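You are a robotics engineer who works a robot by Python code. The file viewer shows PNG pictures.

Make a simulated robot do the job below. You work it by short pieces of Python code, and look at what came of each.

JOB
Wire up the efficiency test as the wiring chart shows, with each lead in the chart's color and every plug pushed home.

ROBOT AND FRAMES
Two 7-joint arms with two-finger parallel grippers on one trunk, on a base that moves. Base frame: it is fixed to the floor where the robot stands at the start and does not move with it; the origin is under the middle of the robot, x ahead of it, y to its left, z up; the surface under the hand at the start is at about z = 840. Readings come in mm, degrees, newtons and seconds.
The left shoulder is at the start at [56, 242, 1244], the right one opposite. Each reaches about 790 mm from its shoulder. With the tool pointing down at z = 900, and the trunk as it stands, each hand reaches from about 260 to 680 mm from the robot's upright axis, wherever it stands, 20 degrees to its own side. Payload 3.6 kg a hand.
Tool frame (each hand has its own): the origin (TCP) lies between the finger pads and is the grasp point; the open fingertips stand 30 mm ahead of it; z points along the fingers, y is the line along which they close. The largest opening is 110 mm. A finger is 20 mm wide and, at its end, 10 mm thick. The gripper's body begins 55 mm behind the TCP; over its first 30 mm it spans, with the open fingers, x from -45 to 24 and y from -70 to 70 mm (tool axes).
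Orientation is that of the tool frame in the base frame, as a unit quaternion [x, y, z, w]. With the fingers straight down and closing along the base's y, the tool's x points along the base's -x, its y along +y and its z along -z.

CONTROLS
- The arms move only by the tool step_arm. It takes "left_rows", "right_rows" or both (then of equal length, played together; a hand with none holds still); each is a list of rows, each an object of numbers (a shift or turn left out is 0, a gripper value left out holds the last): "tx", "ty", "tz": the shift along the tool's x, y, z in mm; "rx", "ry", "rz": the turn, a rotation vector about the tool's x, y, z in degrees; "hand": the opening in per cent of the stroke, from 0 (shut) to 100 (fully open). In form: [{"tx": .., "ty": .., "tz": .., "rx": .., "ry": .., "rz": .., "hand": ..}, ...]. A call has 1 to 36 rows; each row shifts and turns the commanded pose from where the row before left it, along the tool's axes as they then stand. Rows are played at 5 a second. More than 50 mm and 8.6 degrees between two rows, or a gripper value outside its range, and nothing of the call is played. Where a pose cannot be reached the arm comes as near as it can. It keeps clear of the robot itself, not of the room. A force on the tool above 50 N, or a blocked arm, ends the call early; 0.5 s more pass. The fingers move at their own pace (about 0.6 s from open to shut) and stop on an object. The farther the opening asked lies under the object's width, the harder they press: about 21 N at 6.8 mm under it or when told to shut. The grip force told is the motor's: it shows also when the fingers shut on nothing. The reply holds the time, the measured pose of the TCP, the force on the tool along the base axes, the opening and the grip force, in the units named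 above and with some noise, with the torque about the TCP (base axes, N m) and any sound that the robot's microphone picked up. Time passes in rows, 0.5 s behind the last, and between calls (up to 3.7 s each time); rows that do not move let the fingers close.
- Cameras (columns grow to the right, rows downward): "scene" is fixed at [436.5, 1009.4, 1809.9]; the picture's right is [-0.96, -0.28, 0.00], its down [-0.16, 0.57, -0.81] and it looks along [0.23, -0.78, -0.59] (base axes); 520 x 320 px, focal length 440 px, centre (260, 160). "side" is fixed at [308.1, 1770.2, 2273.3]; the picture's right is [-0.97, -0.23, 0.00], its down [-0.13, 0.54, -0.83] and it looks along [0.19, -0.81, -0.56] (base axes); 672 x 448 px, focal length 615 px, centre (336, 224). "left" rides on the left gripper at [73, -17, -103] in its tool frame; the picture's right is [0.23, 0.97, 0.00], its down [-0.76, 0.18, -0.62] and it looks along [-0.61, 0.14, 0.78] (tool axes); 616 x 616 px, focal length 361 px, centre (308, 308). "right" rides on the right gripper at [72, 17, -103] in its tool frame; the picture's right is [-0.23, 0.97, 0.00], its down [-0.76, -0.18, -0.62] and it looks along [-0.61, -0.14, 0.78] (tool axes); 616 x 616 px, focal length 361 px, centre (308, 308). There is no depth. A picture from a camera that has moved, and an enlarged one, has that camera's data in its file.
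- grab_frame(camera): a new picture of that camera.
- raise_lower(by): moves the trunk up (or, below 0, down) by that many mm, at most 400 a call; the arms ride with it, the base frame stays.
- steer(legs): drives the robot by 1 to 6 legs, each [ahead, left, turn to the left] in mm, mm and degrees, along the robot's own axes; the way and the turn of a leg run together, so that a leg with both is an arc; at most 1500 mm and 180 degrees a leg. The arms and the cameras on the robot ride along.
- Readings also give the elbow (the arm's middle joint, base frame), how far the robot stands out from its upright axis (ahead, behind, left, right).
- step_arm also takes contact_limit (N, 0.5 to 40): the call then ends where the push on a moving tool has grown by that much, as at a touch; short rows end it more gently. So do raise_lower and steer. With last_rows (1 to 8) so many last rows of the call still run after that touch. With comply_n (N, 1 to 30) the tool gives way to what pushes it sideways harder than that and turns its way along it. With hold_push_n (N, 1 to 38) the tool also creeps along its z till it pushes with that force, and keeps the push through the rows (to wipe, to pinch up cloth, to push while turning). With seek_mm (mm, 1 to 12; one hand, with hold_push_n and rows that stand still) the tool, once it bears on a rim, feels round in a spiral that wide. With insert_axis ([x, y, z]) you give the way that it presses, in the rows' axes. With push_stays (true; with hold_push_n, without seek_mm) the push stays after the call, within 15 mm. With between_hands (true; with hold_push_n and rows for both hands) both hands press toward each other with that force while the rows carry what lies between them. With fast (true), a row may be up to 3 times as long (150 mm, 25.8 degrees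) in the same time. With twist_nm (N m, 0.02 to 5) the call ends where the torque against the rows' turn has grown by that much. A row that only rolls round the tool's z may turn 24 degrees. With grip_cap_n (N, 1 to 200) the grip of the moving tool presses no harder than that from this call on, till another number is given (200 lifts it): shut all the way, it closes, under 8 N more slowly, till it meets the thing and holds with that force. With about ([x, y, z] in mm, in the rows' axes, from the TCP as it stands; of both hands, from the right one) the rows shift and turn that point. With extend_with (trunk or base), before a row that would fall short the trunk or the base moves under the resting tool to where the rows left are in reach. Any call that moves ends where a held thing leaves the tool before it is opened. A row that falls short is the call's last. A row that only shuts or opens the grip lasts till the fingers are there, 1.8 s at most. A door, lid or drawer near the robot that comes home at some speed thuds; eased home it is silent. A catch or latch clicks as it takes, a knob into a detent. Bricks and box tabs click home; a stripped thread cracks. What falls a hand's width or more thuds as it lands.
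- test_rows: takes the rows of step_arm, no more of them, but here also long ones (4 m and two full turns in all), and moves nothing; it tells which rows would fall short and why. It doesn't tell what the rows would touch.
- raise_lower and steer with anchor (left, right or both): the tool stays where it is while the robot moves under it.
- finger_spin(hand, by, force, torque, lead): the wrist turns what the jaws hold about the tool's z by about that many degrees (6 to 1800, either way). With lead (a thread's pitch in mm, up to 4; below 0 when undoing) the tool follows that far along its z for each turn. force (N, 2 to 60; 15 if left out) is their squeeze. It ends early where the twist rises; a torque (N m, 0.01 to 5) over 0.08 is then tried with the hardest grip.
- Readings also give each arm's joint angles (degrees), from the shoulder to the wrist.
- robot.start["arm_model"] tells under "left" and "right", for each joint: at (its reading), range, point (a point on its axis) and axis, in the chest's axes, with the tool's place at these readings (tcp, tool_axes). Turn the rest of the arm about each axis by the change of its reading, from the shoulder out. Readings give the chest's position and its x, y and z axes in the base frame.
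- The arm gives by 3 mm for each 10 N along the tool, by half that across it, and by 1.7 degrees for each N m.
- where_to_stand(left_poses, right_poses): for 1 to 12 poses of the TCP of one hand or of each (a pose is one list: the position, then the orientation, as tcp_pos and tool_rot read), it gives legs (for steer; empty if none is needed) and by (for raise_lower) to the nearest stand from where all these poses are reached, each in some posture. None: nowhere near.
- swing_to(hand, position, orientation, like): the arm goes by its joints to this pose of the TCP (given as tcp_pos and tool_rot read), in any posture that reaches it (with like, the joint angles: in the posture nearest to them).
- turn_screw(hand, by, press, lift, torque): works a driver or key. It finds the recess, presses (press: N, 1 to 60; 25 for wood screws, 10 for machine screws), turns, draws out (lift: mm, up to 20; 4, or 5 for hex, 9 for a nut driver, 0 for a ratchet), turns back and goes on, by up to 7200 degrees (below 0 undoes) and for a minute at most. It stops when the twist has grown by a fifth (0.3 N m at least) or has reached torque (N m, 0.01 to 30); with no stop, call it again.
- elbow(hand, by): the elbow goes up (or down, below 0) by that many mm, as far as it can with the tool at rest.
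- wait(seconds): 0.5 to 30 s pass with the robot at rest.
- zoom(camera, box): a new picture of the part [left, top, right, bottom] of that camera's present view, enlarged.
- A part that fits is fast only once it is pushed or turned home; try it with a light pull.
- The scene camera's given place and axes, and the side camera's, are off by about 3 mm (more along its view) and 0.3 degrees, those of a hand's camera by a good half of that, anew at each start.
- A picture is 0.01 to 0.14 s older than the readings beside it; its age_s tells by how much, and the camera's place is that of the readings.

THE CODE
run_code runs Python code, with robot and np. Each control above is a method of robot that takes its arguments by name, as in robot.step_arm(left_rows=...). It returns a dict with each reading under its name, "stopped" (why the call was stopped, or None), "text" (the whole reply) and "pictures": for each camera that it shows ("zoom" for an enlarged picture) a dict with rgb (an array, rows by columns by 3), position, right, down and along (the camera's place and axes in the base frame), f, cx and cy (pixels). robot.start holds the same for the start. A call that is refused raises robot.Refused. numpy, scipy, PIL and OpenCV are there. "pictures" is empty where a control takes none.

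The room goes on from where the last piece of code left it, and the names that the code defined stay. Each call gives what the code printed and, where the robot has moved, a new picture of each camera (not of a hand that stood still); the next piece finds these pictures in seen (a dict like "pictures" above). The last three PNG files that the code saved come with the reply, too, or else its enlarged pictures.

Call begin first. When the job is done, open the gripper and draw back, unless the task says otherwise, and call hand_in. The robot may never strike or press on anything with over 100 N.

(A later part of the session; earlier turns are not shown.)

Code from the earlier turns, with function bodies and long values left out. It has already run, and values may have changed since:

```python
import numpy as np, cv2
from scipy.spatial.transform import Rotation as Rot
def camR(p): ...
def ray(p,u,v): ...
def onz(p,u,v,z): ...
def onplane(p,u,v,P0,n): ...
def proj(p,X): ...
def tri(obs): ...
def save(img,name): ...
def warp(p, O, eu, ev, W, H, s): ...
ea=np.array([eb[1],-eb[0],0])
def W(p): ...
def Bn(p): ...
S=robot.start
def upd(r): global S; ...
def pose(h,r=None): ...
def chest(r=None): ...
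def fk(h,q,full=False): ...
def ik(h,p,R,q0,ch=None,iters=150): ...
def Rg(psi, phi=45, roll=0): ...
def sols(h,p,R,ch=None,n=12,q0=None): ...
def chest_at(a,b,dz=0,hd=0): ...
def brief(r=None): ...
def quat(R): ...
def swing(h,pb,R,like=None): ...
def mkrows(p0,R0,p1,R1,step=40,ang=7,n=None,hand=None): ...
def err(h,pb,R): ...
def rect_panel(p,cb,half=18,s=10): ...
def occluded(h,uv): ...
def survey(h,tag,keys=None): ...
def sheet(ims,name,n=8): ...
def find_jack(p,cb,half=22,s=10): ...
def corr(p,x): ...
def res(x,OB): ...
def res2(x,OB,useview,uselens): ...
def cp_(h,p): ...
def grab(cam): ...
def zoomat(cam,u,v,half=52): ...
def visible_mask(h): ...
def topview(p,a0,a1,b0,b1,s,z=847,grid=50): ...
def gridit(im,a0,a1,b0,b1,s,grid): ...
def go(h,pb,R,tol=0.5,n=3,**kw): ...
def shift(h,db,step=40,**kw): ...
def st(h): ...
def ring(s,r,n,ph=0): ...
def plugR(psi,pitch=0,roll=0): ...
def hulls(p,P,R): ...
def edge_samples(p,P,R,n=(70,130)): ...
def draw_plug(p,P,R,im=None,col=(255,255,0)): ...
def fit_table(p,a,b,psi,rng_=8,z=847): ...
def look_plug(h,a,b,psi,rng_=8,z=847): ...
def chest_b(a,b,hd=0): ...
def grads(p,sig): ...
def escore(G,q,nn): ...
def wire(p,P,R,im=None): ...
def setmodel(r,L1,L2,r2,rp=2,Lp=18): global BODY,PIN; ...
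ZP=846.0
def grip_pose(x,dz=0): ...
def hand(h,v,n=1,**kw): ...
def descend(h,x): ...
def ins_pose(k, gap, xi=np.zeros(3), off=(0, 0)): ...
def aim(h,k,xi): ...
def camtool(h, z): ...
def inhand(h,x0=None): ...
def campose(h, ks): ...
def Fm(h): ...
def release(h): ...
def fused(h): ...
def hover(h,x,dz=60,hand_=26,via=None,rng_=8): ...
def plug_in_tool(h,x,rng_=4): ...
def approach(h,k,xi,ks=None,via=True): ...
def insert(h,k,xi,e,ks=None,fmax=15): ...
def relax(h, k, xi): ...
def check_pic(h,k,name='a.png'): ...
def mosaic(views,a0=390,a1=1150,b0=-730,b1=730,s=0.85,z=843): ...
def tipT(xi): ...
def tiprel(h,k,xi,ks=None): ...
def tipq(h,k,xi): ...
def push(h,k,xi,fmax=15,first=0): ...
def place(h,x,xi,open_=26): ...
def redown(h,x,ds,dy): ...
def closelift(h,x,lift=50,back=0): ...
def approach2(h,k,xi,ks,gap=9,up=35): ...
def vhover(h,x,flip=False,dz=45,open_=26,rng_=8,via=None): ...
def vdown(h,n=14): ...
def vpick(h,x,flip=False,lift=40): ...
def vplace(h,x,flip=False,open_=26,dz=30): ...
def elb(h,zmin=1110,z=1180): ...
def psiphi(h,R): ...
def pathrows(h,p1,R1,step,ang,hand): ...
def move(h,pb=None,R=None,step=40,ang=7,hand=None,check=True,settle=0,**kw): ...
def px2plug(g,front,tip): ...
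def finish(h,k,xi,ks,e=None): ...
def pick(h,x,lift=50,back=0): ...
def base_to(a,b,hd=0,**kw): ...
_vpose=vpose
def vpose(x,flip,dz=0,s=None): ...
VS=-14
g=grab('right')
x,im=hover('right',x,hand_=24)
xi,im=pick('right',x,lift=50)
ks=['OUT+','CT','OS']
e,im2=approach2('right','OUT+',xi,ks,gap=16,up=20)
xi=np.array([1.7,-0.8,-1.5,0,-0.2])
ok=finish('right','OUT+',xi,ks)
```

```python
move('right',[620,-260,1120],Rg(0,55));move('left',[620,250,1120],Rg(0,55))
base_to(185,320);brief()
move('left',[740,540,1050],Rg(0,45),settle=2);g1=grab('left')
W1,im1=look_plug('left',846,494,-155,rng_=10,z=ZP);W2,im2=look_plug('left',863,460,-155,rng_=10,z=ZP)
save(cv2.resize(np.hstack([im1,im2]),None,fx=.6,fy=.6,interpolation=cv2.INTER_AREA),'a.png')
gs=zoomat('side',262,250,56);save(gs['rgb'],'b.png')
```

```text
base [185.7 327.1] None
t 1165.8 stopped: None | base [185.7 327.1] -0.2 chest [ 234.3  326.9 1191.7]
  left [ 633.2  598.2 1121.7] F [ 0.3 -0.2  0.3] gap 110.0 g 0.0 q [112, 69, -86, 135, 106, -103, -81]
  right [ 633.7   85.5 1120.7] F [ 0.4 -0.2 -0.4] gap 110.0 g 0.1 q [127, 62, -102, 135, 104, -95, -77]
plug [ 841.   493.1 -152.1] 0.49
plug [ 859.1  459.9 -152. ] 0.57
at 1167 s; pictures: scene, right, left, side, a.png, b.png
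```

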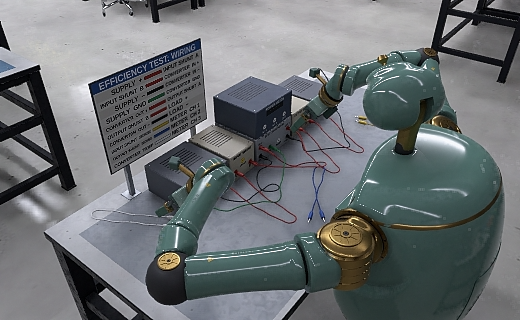

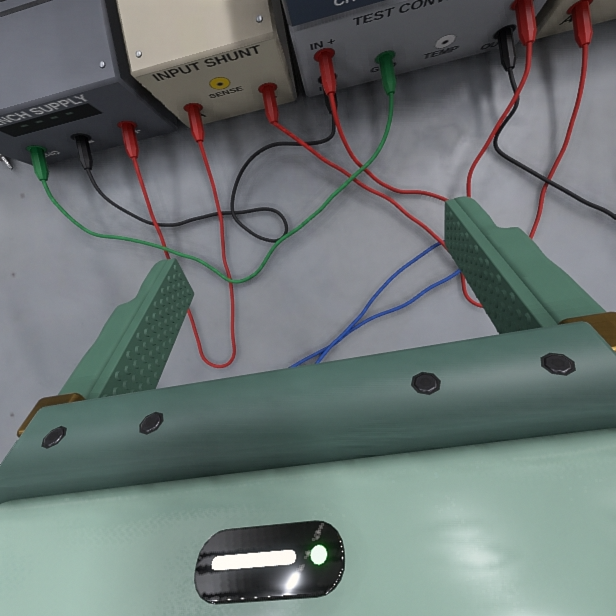

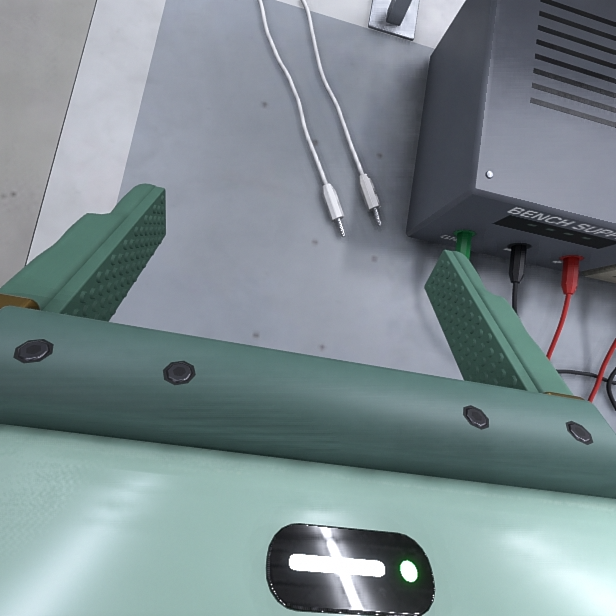

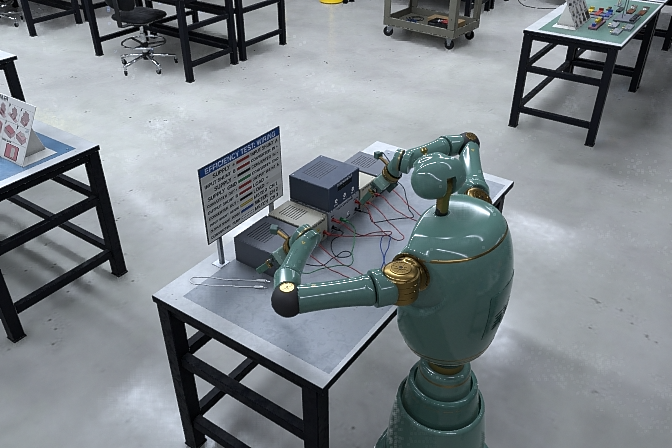

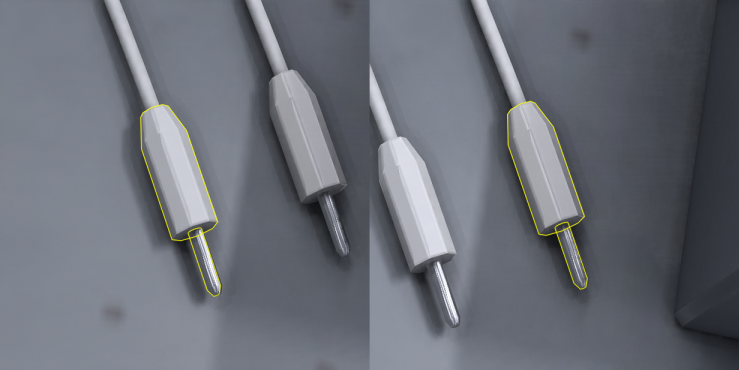

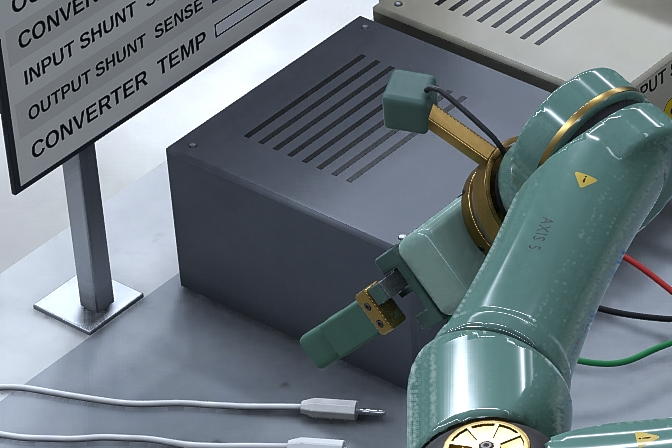

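```python
c0=Bn(onz(g1,406,234,840));c1=Bn(onplane(g1,472,187,W([840.5,0,0]),ea));print(c0,c1)
def Rl(psi,phi,lean):
    # lean: the wrist goes to the left of the heading
    d=W([np.cos(np.radians(psi)),np.sin(np.radians(psi)),0]);return Rot.from_rotvec(-d*np.radians(lean)).as_matrix()@Rg(psi,phi)
def gpts(op):
    P=[]
    for xs,ys,zs_ in(((-45,24),(-70,70),(-55,-85)),((-48,35),(-72,72),(-85,-130)),((50,100),(-40,5),(-90,-135)),((-10,10),(-op/2-10,op/2+10),(30,-55))):
        P+= [[x,y,z] for x in np.linspace(*xs,5) for y in np.linspace(*ys,9) for z in np.linspace(*zs_,4)]
    return np.array(P)
def clear(pb,R,op=26,lo=(840,235,840),hi=(1045,424,952)):
    Q=Bn(W(pb)+gpts(op)@R.T);d=np.maximum(np.maximum(np.array(lo)-Q,Q-np.array(hi)),0);return np.linalg.norm(d,axis=1).min()
def lpose(x,phi,lean,dz=0,op=26,dpsi=0):
    R=Rl(x[2]+180+dpsi,phi,lean);c=W([x[0],x[1],ZP])-11*plugR(x[2])[:,0]
    tips=np.array([[xx,yy,30] for xx in(-10,10) for yy in(-op/2-10,op/2+10)])@R.T
    ztcp=840.7-tips[:,2].min();t=(ZP-ztcp-(R@[-3,0,0])[2])/R[2,2]
    p=c-R@[-3,0,t];return Bn(p)+[0,0,dz],R,t
for x in(W1,W2):
  for phi,lean,dpsi in((60,0,0),(60,0,-20),(60,8,-15),(45,0,-20),(45,0,-10),(60,15,0),(60,25,0),(45,10,-20)):
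    pb,R,t=lpose(x,phi,lean,dpsi=dpsi);print(phi,lean,dpsi,pb,round(t,1),round(clear(pb,R),1))
```

```text
[843.4 422.3 840. ] [840.5 426.  953.6]
60 0 0 [840.7 493.  871.7] 27.9 0.0
60 0 -20 [839.5 496.7 871.7] 27.9 2.5
60 8 -15 [837.  499.3 874.6] 31.6 14.1
45 0 -20 [832.2 495.7 869. ] 29.5 19.9
45 0 -10 [832.9 492.5 869. ] 29.5 6.4
60 15 0 [833.8 498.6 876.6] 34.8 14.1
60 25 0 [828.4 503.6 878.5] 39.7 31.7
45 10 -20 [827.6 499.8 872.5] 35.1 29.5
60 0 0 [858.8 459.8 871.7] 27.9 0.0
60 0 -20 [857.6 463.5 871.7] 27.9 0.0
60 8 -15 [855.1 466.  874.6] 31.6 0.0
45 0 -20 [850.3 462.5 869. ] 29.5 1.6
45 0 -10 [851.  459.3 869. ] 29.5 0.0
60 15 0 [851.9 465.4 876.6] 34.8 0.0
60 25 0 [846.5 470.4 878.5] 39.7 2.3
45 10 -20 [845.7 466.5 872.5] 35.1 7.7
at 1167 s; pictures: none, as the robot has not moved
```

```python
def lgrip(h,x,phi,lean,dpsi,op):
    pb,R,t=lpose(x,phi,lean,op=op,dpsi=dpsi);print('clear',round(clear(pb,R,op),1),pb)
    move(h,pb+[-25,10,70],R,hand=op/1.1-1,step=25,settle=1);elb(h,1060,1110)
    r=move(h,pb+[0,0,18],R,step=10,contact_limit=4,settle=2)
    if r['stopped']: raise RuntimeError('touch')
    p,_=fused(h);e=pb+[0,0,18]-Bn(p);print('err',e);shift(h,[e[0],e[1],-10],step=4,contact_limit=3)
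    z=vdown(h);print(z-pb[2],Bn(S[h+'_elbow']));return R
R=lgrip('left',W1,45,0,-18,30)
z=zoomat('left',308,230,90);save(z['rgb'],'a.png')
```

```text
clear 17.3 [832.3 495.1 869. ]
err [ 0.6 -1.1  0.3]
down at 869.1 True
0.07114085405498827 [ 526.6  689.2 1094.9]
at 1175 s; pictures: scene, left, side, a.png
```

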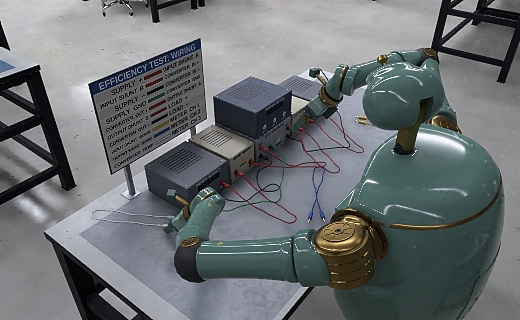

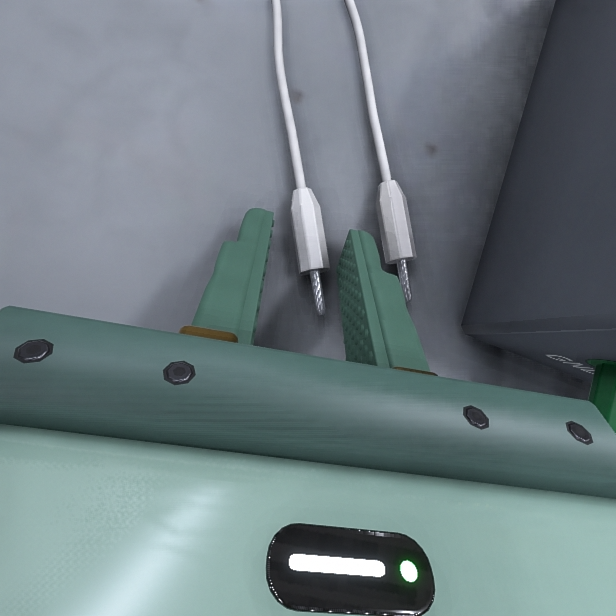

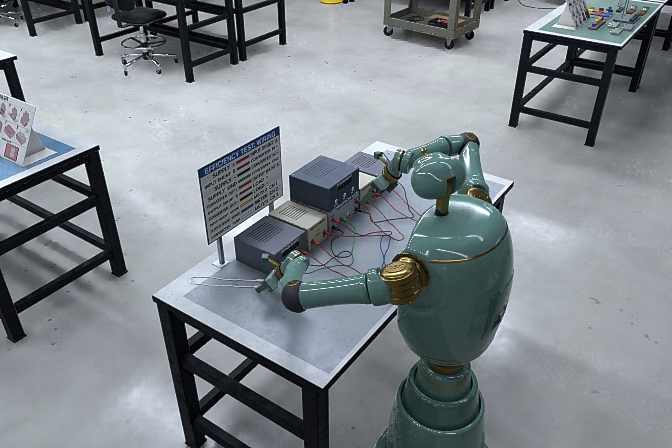

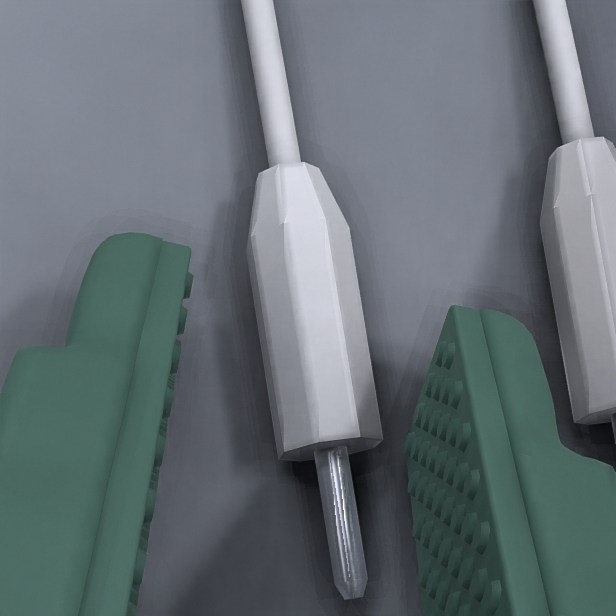

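```python
def setdown(h,pb,R,op=26):
    move(h,np.array(pb)+[0,0,25],R,step=20,ang=6);move(h,np.array(pb)+[0,0,8],R,step=8,check=False,contact_limit=3);vdown(h)
    hand(h,op,3);shift(h,[0,0,20],step=7);shift(h,[0,0,45],step=20,settle=1)
shift('left',[0,0,.8]);hand('left',0,3);print(S['left_finger_gap'])
shift('left',[-8,8,15],step=5);shift('left',[-60,30,10],step=15)
setdown('left',[600,570,869],Rg(60))
move('left',[740,540,1020],Rg(0,45),settle=2);g1=grab('left')
W2,im2=look_plug('left',*W2,rng_=8,z=ZP)
for phi,lean,dpsi,op in((45,0,-35,36),(45,0,-40,38),(45,5,-30,34),(45,6,-35,36),(40,5,-30,34)):
    pb,R,t=lpose(W2,phi,lean,dpsi=dpsi,op=op);print(phi,lean,dpsi,pb,round(t,1),round(clear(pb,R,op),1))
```

```text
10.7
down at 870.0 True
plug [ 863.5  453.5 -136.3] 0.36
45 0 -35 [852.9 458.3 869. ] 29.5 0.0
45 0 -40 [852.7 459.9 869. ] 29.5 4.7
45 5 -30 [850.4 458.3 871.2] 32.8 0.0
45 6 -35 [849.6 460.5 871.8] 33.6 2.5
40 5 -30 [847.7 457.5 869.9] 33.7 2.9
at 1190 s; pictures: scene, left, side, 2172_zoom.png
```

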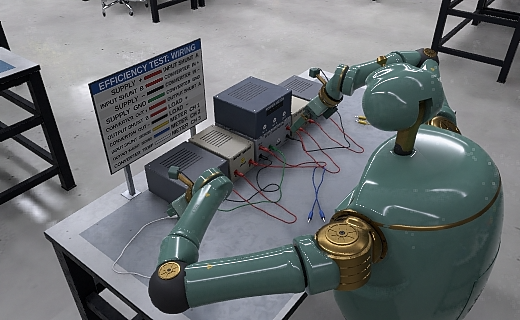

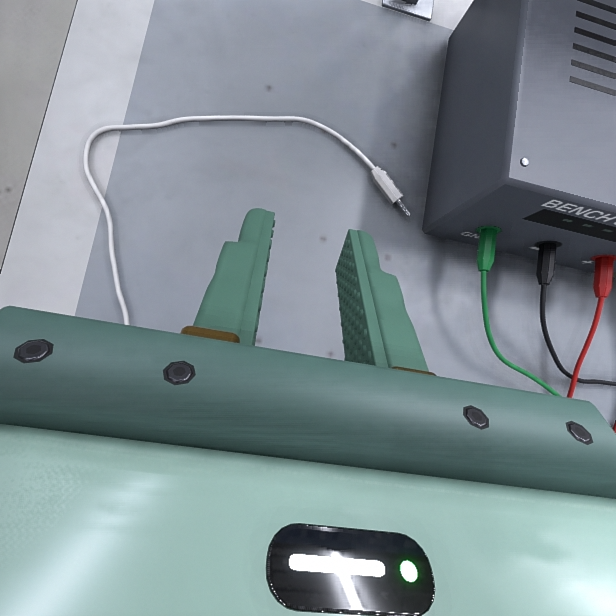

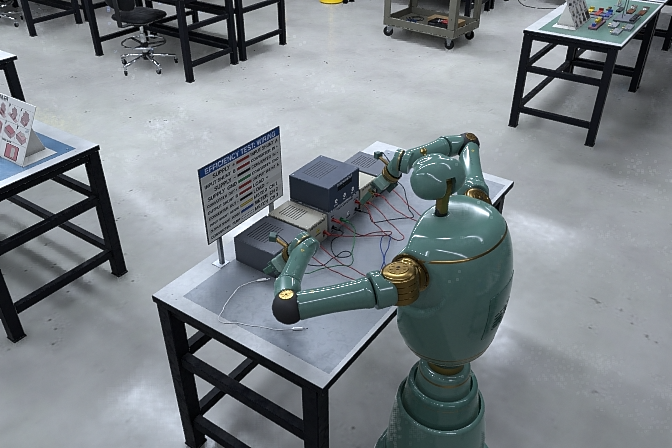

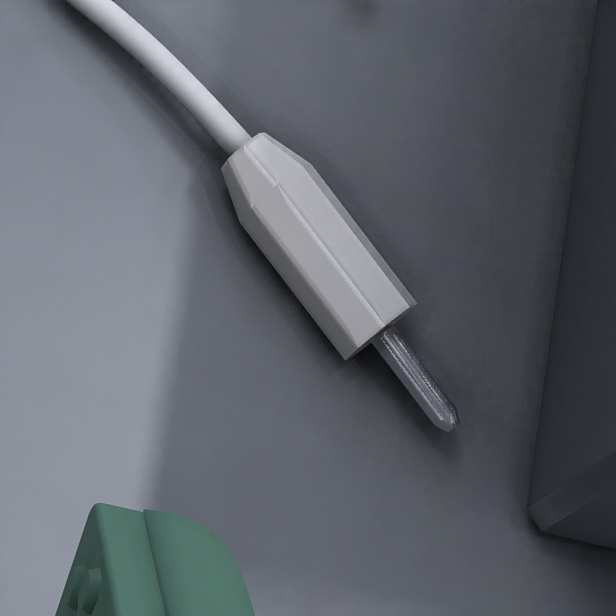

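```python
P=[Bn(onz(g1,*q,842)) for q in((86,160),(95,188),(106,212),(110,235),(114,260),(122,300),(130,127),(220,118),(300,120),(372,167))]
print(np.array(P))
cpt=(P[2]+P[3])/2;psi=np.degrees(np.arctan2(*(P[2]-P[4])[1::-1]));print(cpt,psi)
R=Rg(psi,60);pb=Bn(W([cpt[0],cpt[1],840.7])-R@[-10,0,30])
move('left',pb+[0,0,45],R,hand=22,settle=2);elb('left',1060,1110);brief()
g=grab('left');z=zoomat('left',*proj(g,W(cpt)),70);im=z['rgb'].copy();u,v=proj(z,W(cpt));cv2.circle(im,(int(u),int(v)),6,(255,0,0),1);save(im,'a.png')
```

```text
[[838.7 707.8 842. ]
 [818.  696.4 842. ]
 [800.9 684.4 842. ]
 [783.5 677.5 842. ]
 [764.7 670.4 842. ]
 [735.2 658.  842. ]
 [874.  682.2 842. ]
 [900.8 615.1 842. ]
 [917.5 548.9 842. ]
 [891.5 478.3 842. ]]
[792.2 681.  842. ] 21.122285387957056
t 1191.2 stopped: None | base [185.8 326.8] -0.2 chest [ 233.8  325.2 1196.2]
  left [786.2 678.8 916.2] F [-0.2  0.6  0.3] gap 24.1 g 0.0 q [82, 53, -87, 90, 74, -79, -90]
  right [ 633.6   83.7 1120.7] F [-0.4  0.1 -0.4] gap 110.0 g 0.1 q [126, 62, -103, 135, 103, -95, -77]
at 1191 s; pictures: scene, left, side, a.png
```

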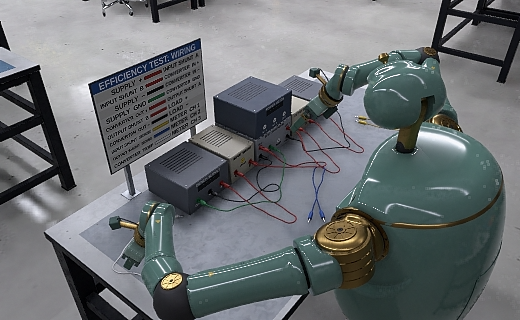

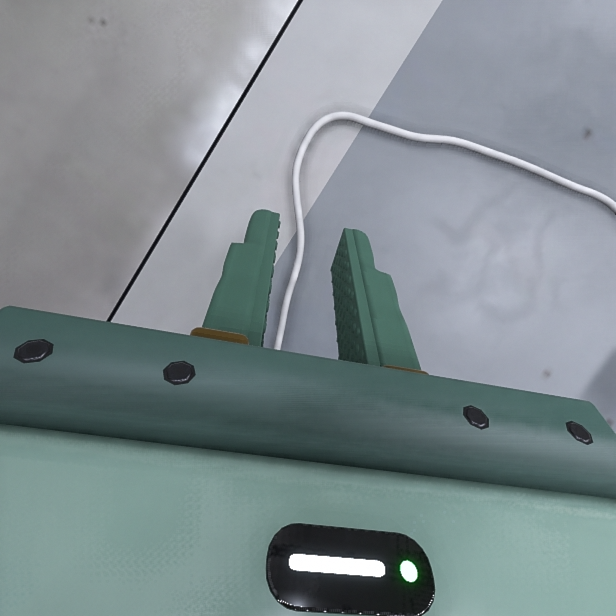

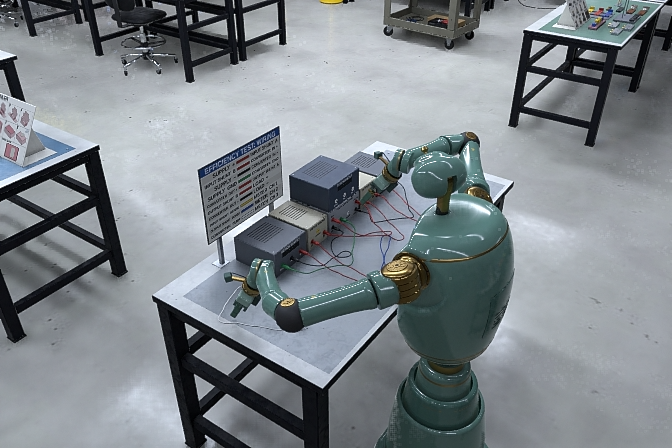

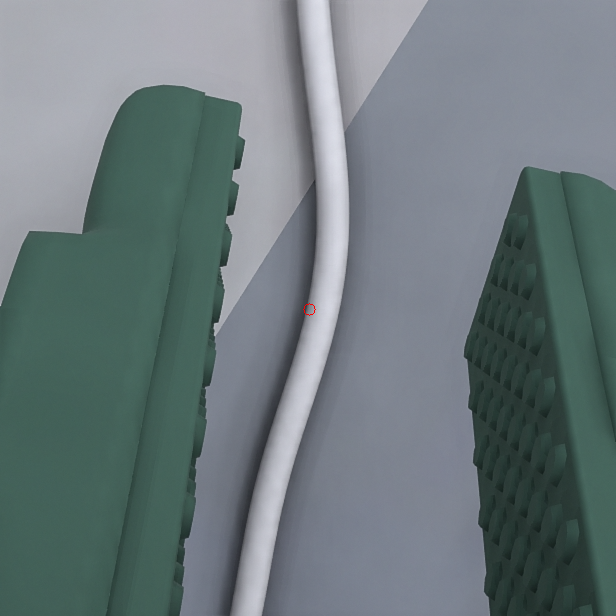

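```python
move('left',pb+[0,-1.5,8],R,step=10,contact_limit=4);vdown('left');shift('left',[0,0,.3]);hand('left',0,3);print('gap',S['left_finger_gap'])
shift('left',[0,0,25],step=6)
move('left',[640,660,915],Rg(10,70),step=15,contact_limit=6)
move('left',[510,640,920],Rg(0,80),step=15,contact_limit=6,settle=1);print('gap',S['left_finger_gap'],Fm('left'),Bn(S['left_elbow']))
z=zoomat('side',*proj(grab('side'),W([700,550,850])),90);save(z['rgb'],'c.png')
```

```text
down at 871.0 True
gap 2.2
gap 2.2 [ 0.2  0.6 -0.1] [ 317.8  874.5 1166.5]
at 1210 s; pictures: scene, left, side, c.png
```

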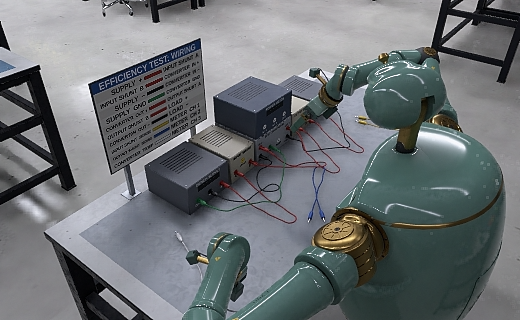

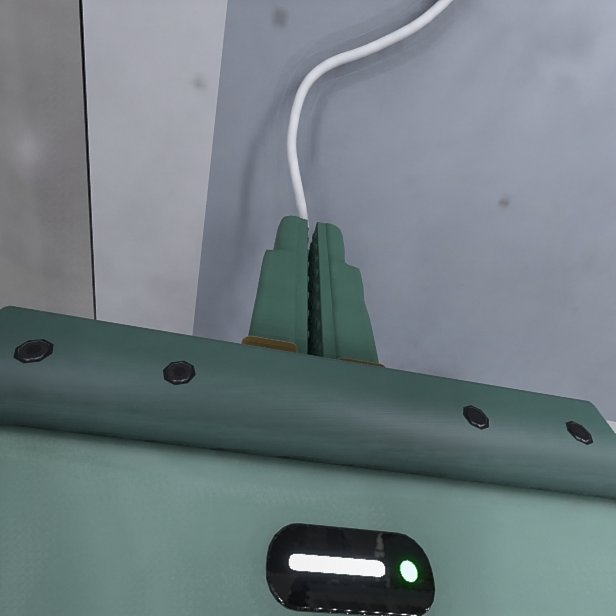

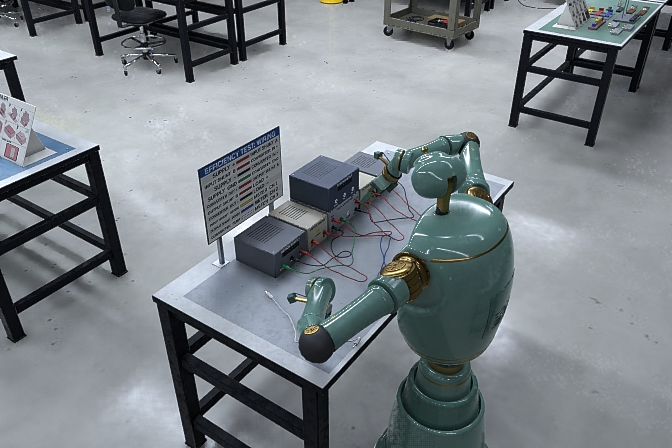

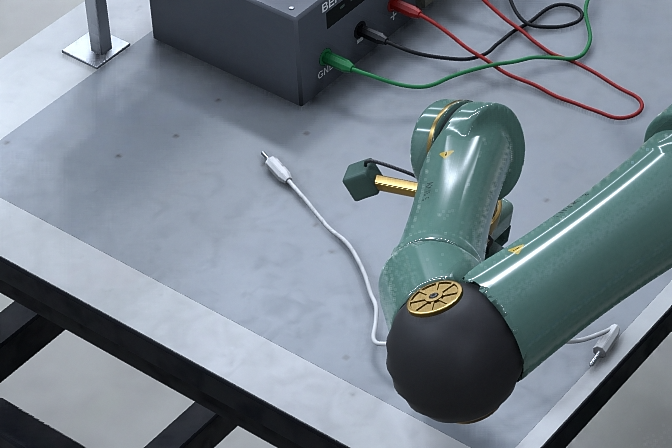

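```python
print(Bn(onz(z,612,330,846)),Bn(onz(z,592,364,846)),px2plug(z,(270,160),(262,150)))
move('left',[600,660,915],Rg(0,80),step=10,settle=1)
z=zoomat('side',*proj(grab('side'),W([550,550,850])),75);save(z['rgb'],'c.png')
```

```text
[419.5 515.2 846. ] [411.2 559.6 846. ] [813.8 509.4 -23.8]
at 1213 s; pictures: scene, left, side, c.png
```

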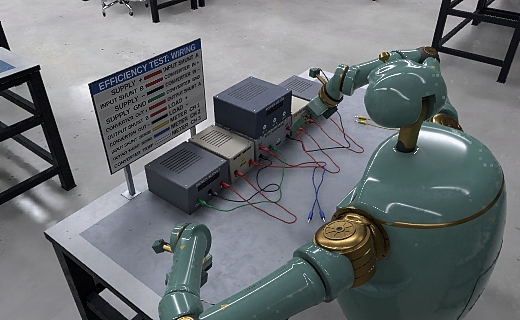

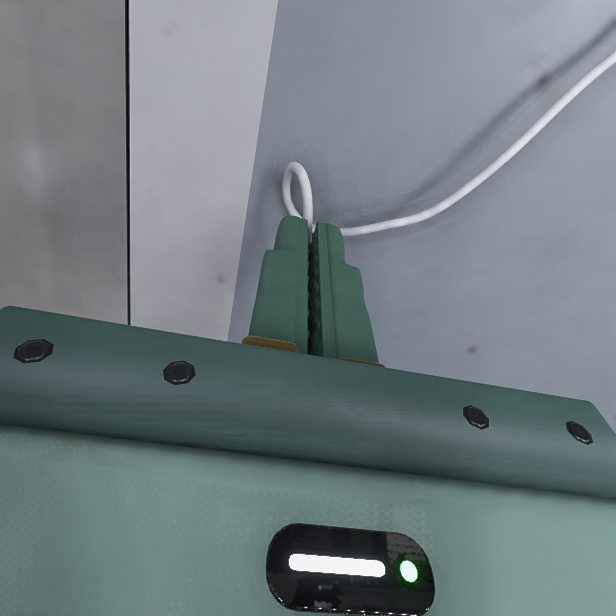

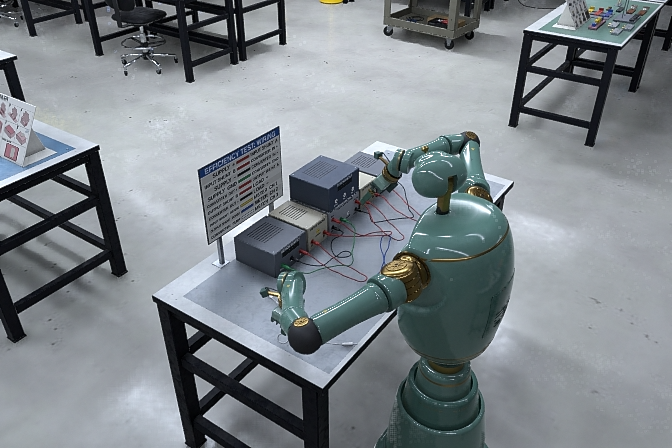

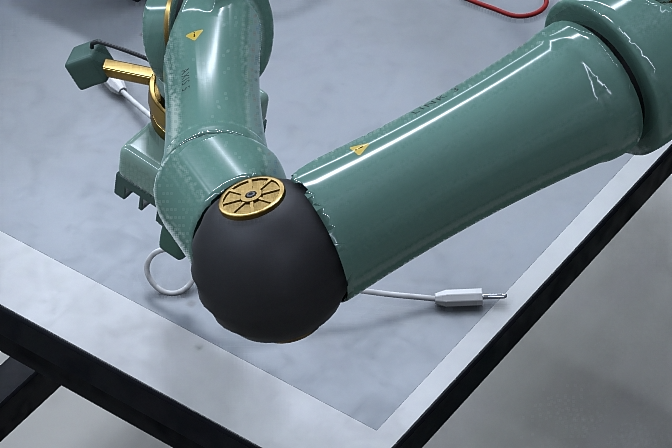

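```python
W1=px2plug(z,(481,297),(507,296));print(W1)
move('left',[640,665,935],Rg(0,80),step=10,settle=1)
base_to(90,480,anchor='left');brief();print(Bn(S['left_elbow']))
z=zoomat('side',*proj(grab('side'),W([550,550,850])),75);save(z['rgb'],'c.png')
```

```text
[ 422.4  549.8 -142.2]
base [ 86.9 479.5] None
t 1218.9 stopped: None | base [ 86.9 479.5] -0.1 chest [ 138.5  480.6 1198.7]
  left [642.5 666.3 937.4] F [-0.5  0.5  0.2] gap 1.9 g 20.9 q [87, 37, -88, 91, 102, -96, -95]
  right [ 539.1  238.2 1121.6] F [-0.2  1.  -0.4] gap 110.0 g 0.1 q [126, 62, -103, 135, 103, -95, -77]
[ 420.9  884.4 1147.2]
at 1219 s; pictures: scene, right, left, side, c.png
```

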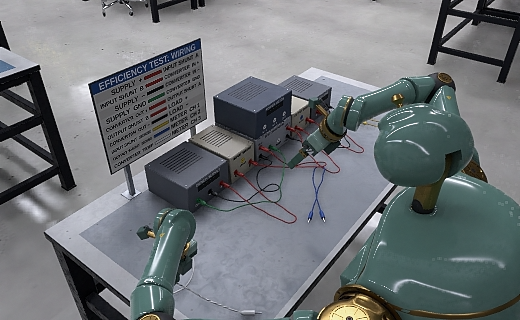

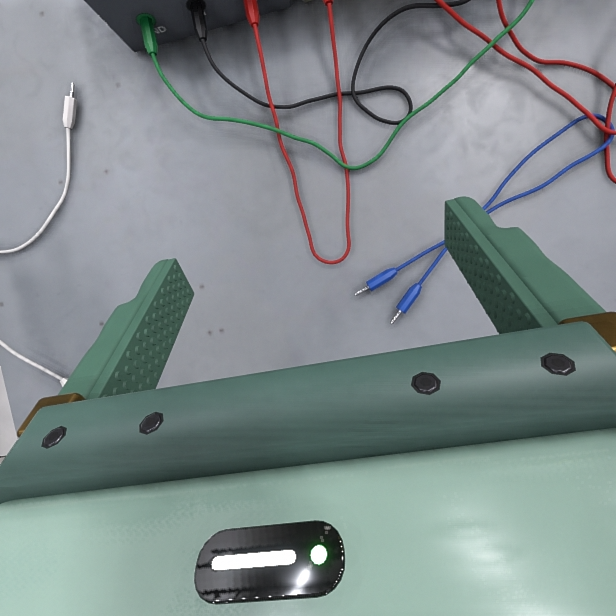

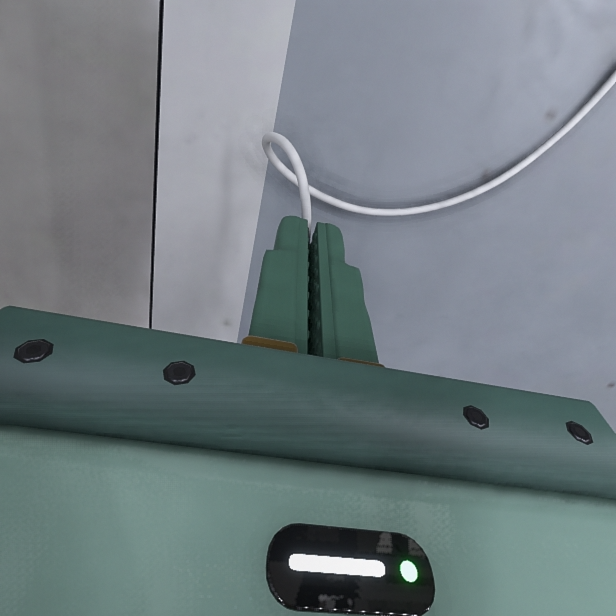

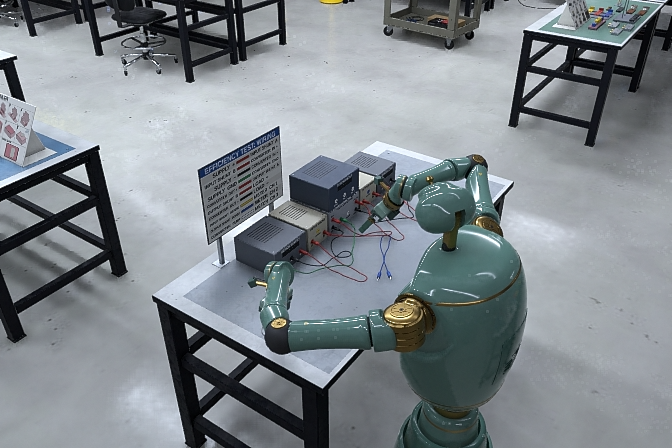

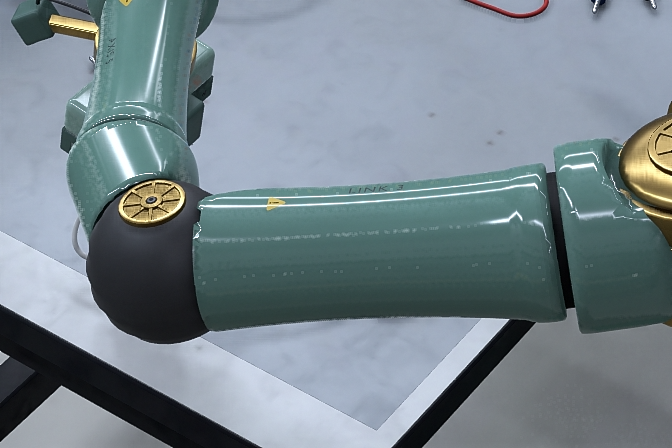

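```python
gs=grab('scene');W1=px2plug(gs,(253.5,312.5),(262,312.5));print(W1)
move('right',[490,430,1020],Rg(-80,88),hand=26)
pb,R=vpose(W1,False,70);move('right',pb,R,settle=2);brief()
```

```text
[ 460.7  578.  -142.6]
t 1224.7 stopped: None | base [ 87.1 479.5] -0.1 chest [ 137.2  480.2 1199.1]
  left [643.  666.4 937.3] F [0. 0. 0.] gap 1.9 g 20.7 q [87, 36, -88, 91, 102, -96, -95]
  right [472.5 588.1 941.9] F [ 0.6 -0.2  0.3] gap 29.0 g 0.0 q [114, -13, -119, 87, 130, -70, 72]
at 1225 s; pictures: scene, right, side
```

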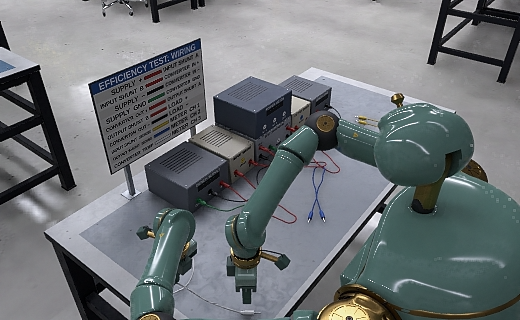

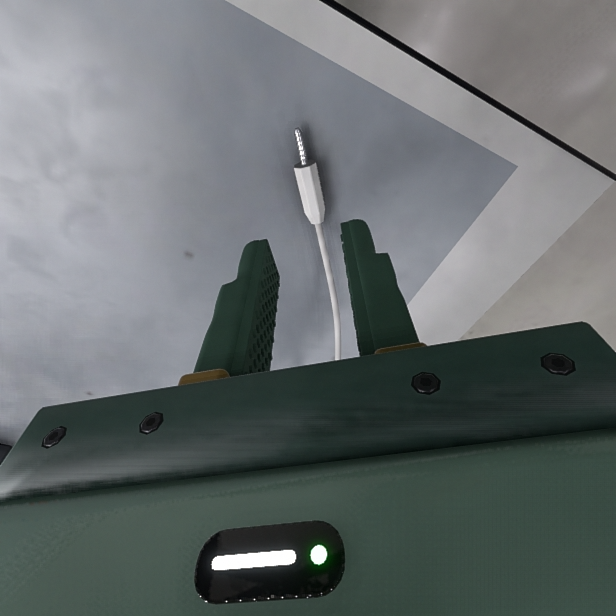

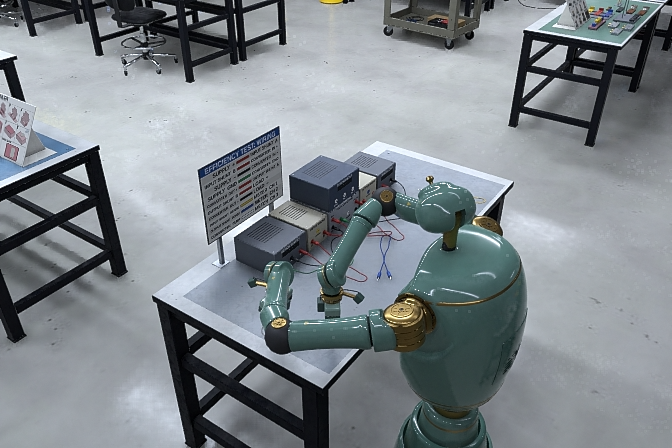

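```python
x=px2plug(grab('right'),(305,165),(297,129));x,im=look_plug('right',*x,z=ZP)
vpick('right',x,lift=30)
move('left',[630,640,885],Rg(-10,80),step=10)
hand('left',22,3);shift('left',[0,0,60],step=15);move('left',[690,640,1060],Rg(0,55))
move('right',[510,380,940],Rg(-70,90),step=15,ang=6,settle=1);print(S['right_finger_gap'])
move('left',[680,560,1040],Rg(0,55),hand=100,settle=1)
save(topview(grab('left'),500,950,300,740,1.6,846),'b.png')
```

```text
plug [ 456.9  581.2 -143.3] 0.57
down at 869.7 True
gap 11.1 [-0.4 -0.1  0.5]
11.0
at 1243 s; pictures: scene, right, left, side, b.png
```

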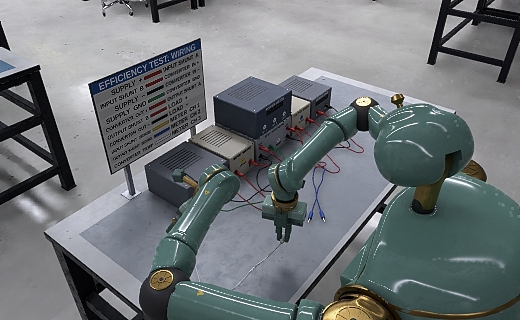

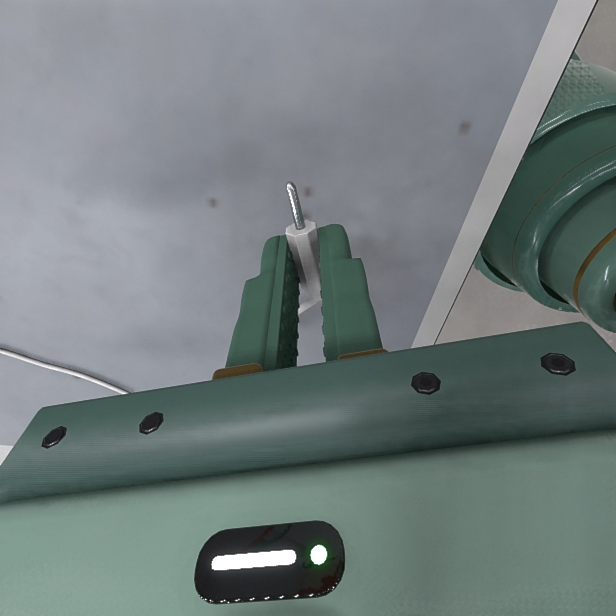

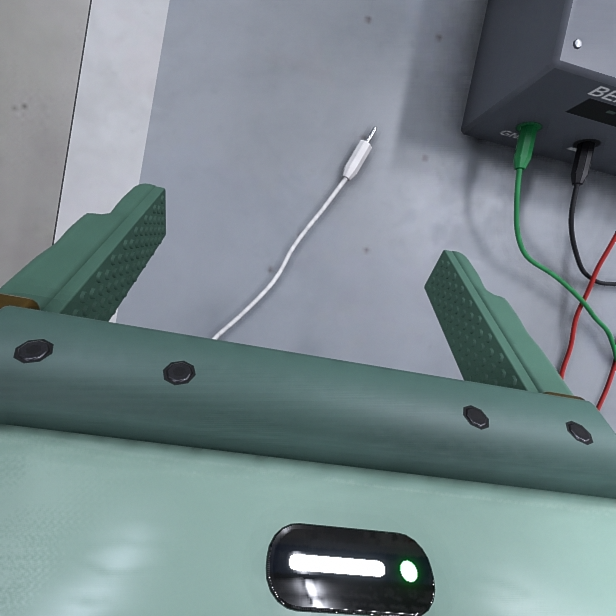

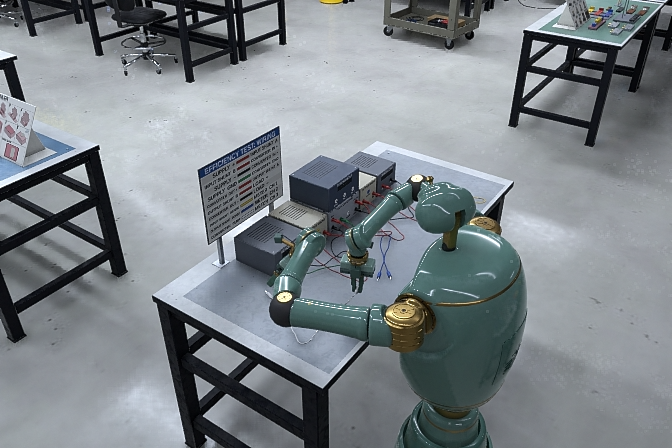

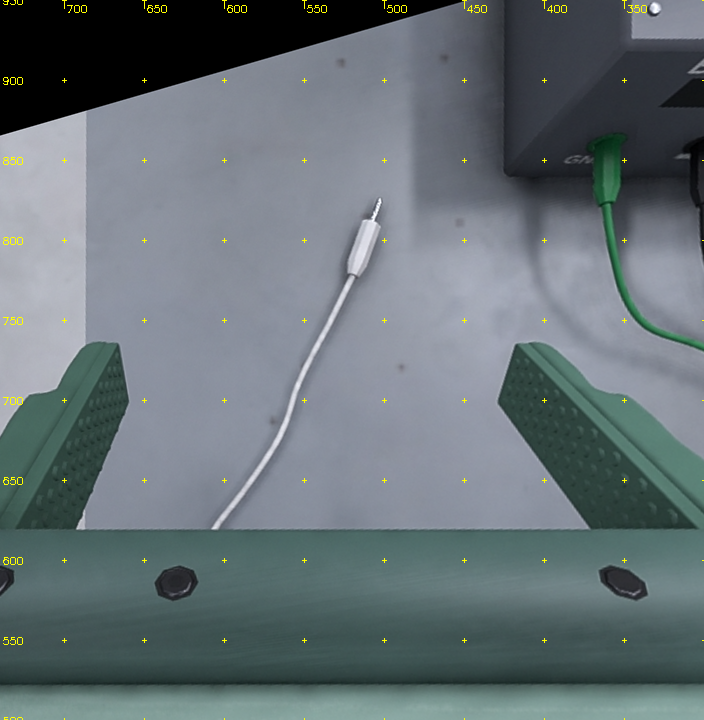

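```python
x,im=hover('left',[810,508,-19]);elb('left',1060,1110)
xi,im=pick('left',x,lift=60,back=10);xiL=xi.copy()
move('left',[700,620,1000],Rg(0),step=20)
move('right',[530,330,1040],Rg(-30,90),step=20)
move('left',[650,680,1150],Rg(0),step=20);elb('left',1100,1150)
move('right',[570,340,1140],Rg(0,90),step=20,settle=2);brief()
save(im,'a.png')
```

```text
plug [809.1 507.9 -19.2] 0.57
elbow [ 454.5  770.4 1107.5] [  82.   14.  -87.   67.   58.  -56. -116.]
plug [808.4 508.2 -19. ] 0.6
plug [810.3 508.3 -19. ] 0.56
down [ 2.  -0.6 -1. ] 869.3 [ 0.2 -0.5  0.1] True
inhand [ 2.7  0.2  0.   0.  -0.1] 0.15
gap 11.3 [-0.1 -0.1 -0.6]
t 1262.9 stopped: None | base [ 86.9 479.4] -0.1 chest [ 137.5  480.6 1197.4]
  left [ 648.6  680.5 1149. ] F [-0.1  0.4 -0.3] gap 11.3 g 21.1 q [100, 47, -76, 116, 89, -104, -81]
  right [ 573.7  343.2 1138.4] F [-0.5  0.7 -0.8] gap 11.1 g 20.8 q [116, 32, -90, 95, 148, -122, -74]
at 1263 s; pictures: scene, right, left, side, a.png
```

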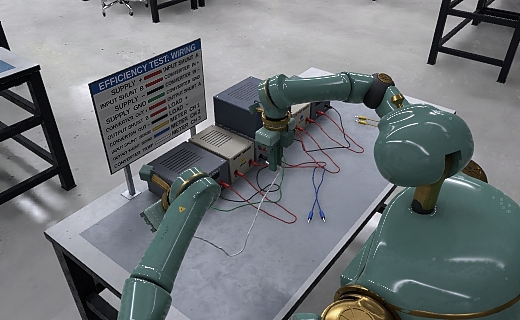

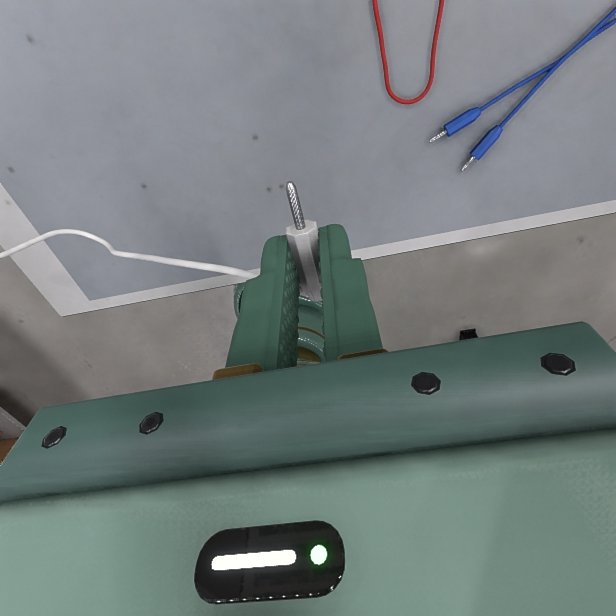

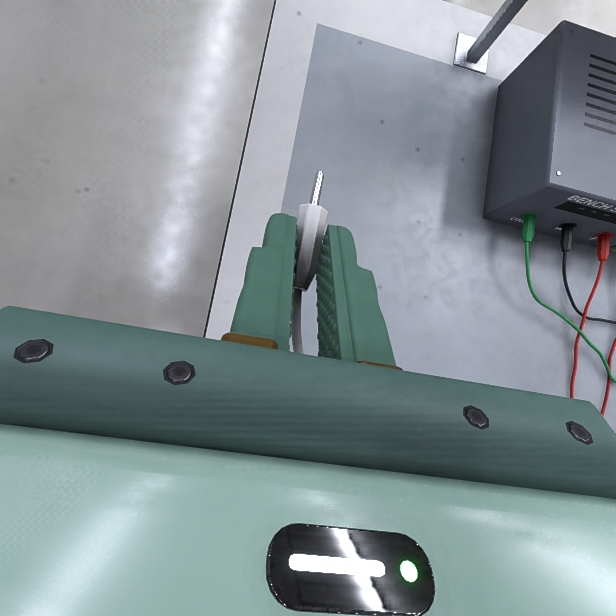

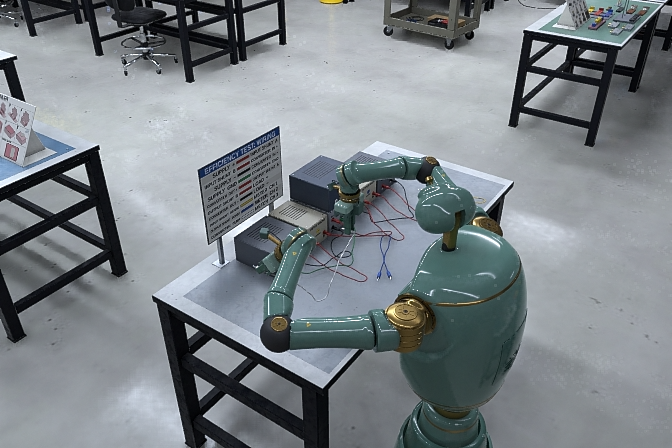

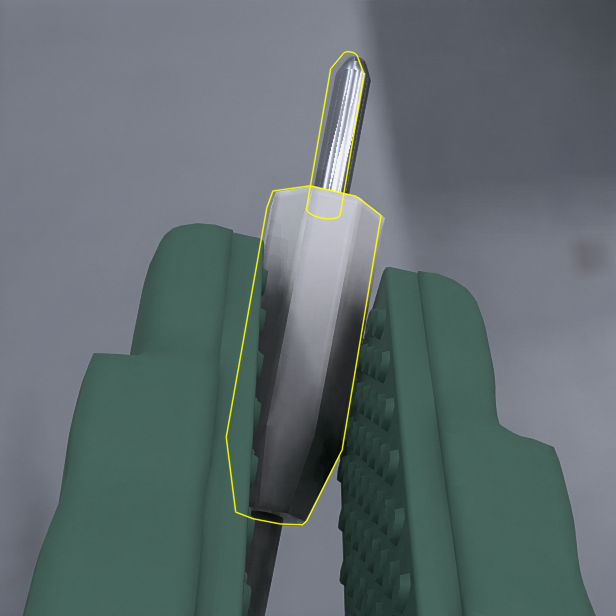

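```python
base_to(140,-180);brief()
move('left',[670,-40,1070],Rg(0),step=20)
vplace('right',[545,-345,-15],dz=80)
move('right',[600,-520,1080],Rg(0,60),hand=26)
move('left',[710,-55,990],Rg(0),step=15);elb('left',1080,1130)
ks=['CT','CH2','CH3','OS']
xi=np.array([2.5,-0.3,-1.4,0,-1.0]);x2,im,_=inhand('left',xi)
e,im2=approach2('left','CT',xi,ks,gap=14);save(np.hstack([im,im2]),'a.png')
```

```text
base [ 146.3 -161.2] None
t 1267.0 stopped: None | base [ 146.3 -161.2] 1.0 chest [ 200.  -160.9 1198.2]
  left [ 705.3   51.4 1148.9] F [-0.1 -0.6  0.3] gap 11.2 g 20.8 q [100, 47, -76, 116, 89, -104, -81]
  right [ 637.1 -290.3 1138. ] F [ 0.4 -0.3  0.2] gap 11.0 g 20.8 q [116, 32, -90, 95, 148, -122, -74]
down at 870.2 True
inhand [ 3.3  0.  -1.4  0.   0.9] 0.18
above [-26.1  -1.2  43.2]
inhand [ 3.3 -0.1 -1.4  0.  -0.7] 0.18
tip [-13.5  -0.4  -0.2] F [-0.1  0.1 -0.2]
at 1288 s; pictures: scene, right, left, side, a.png
```

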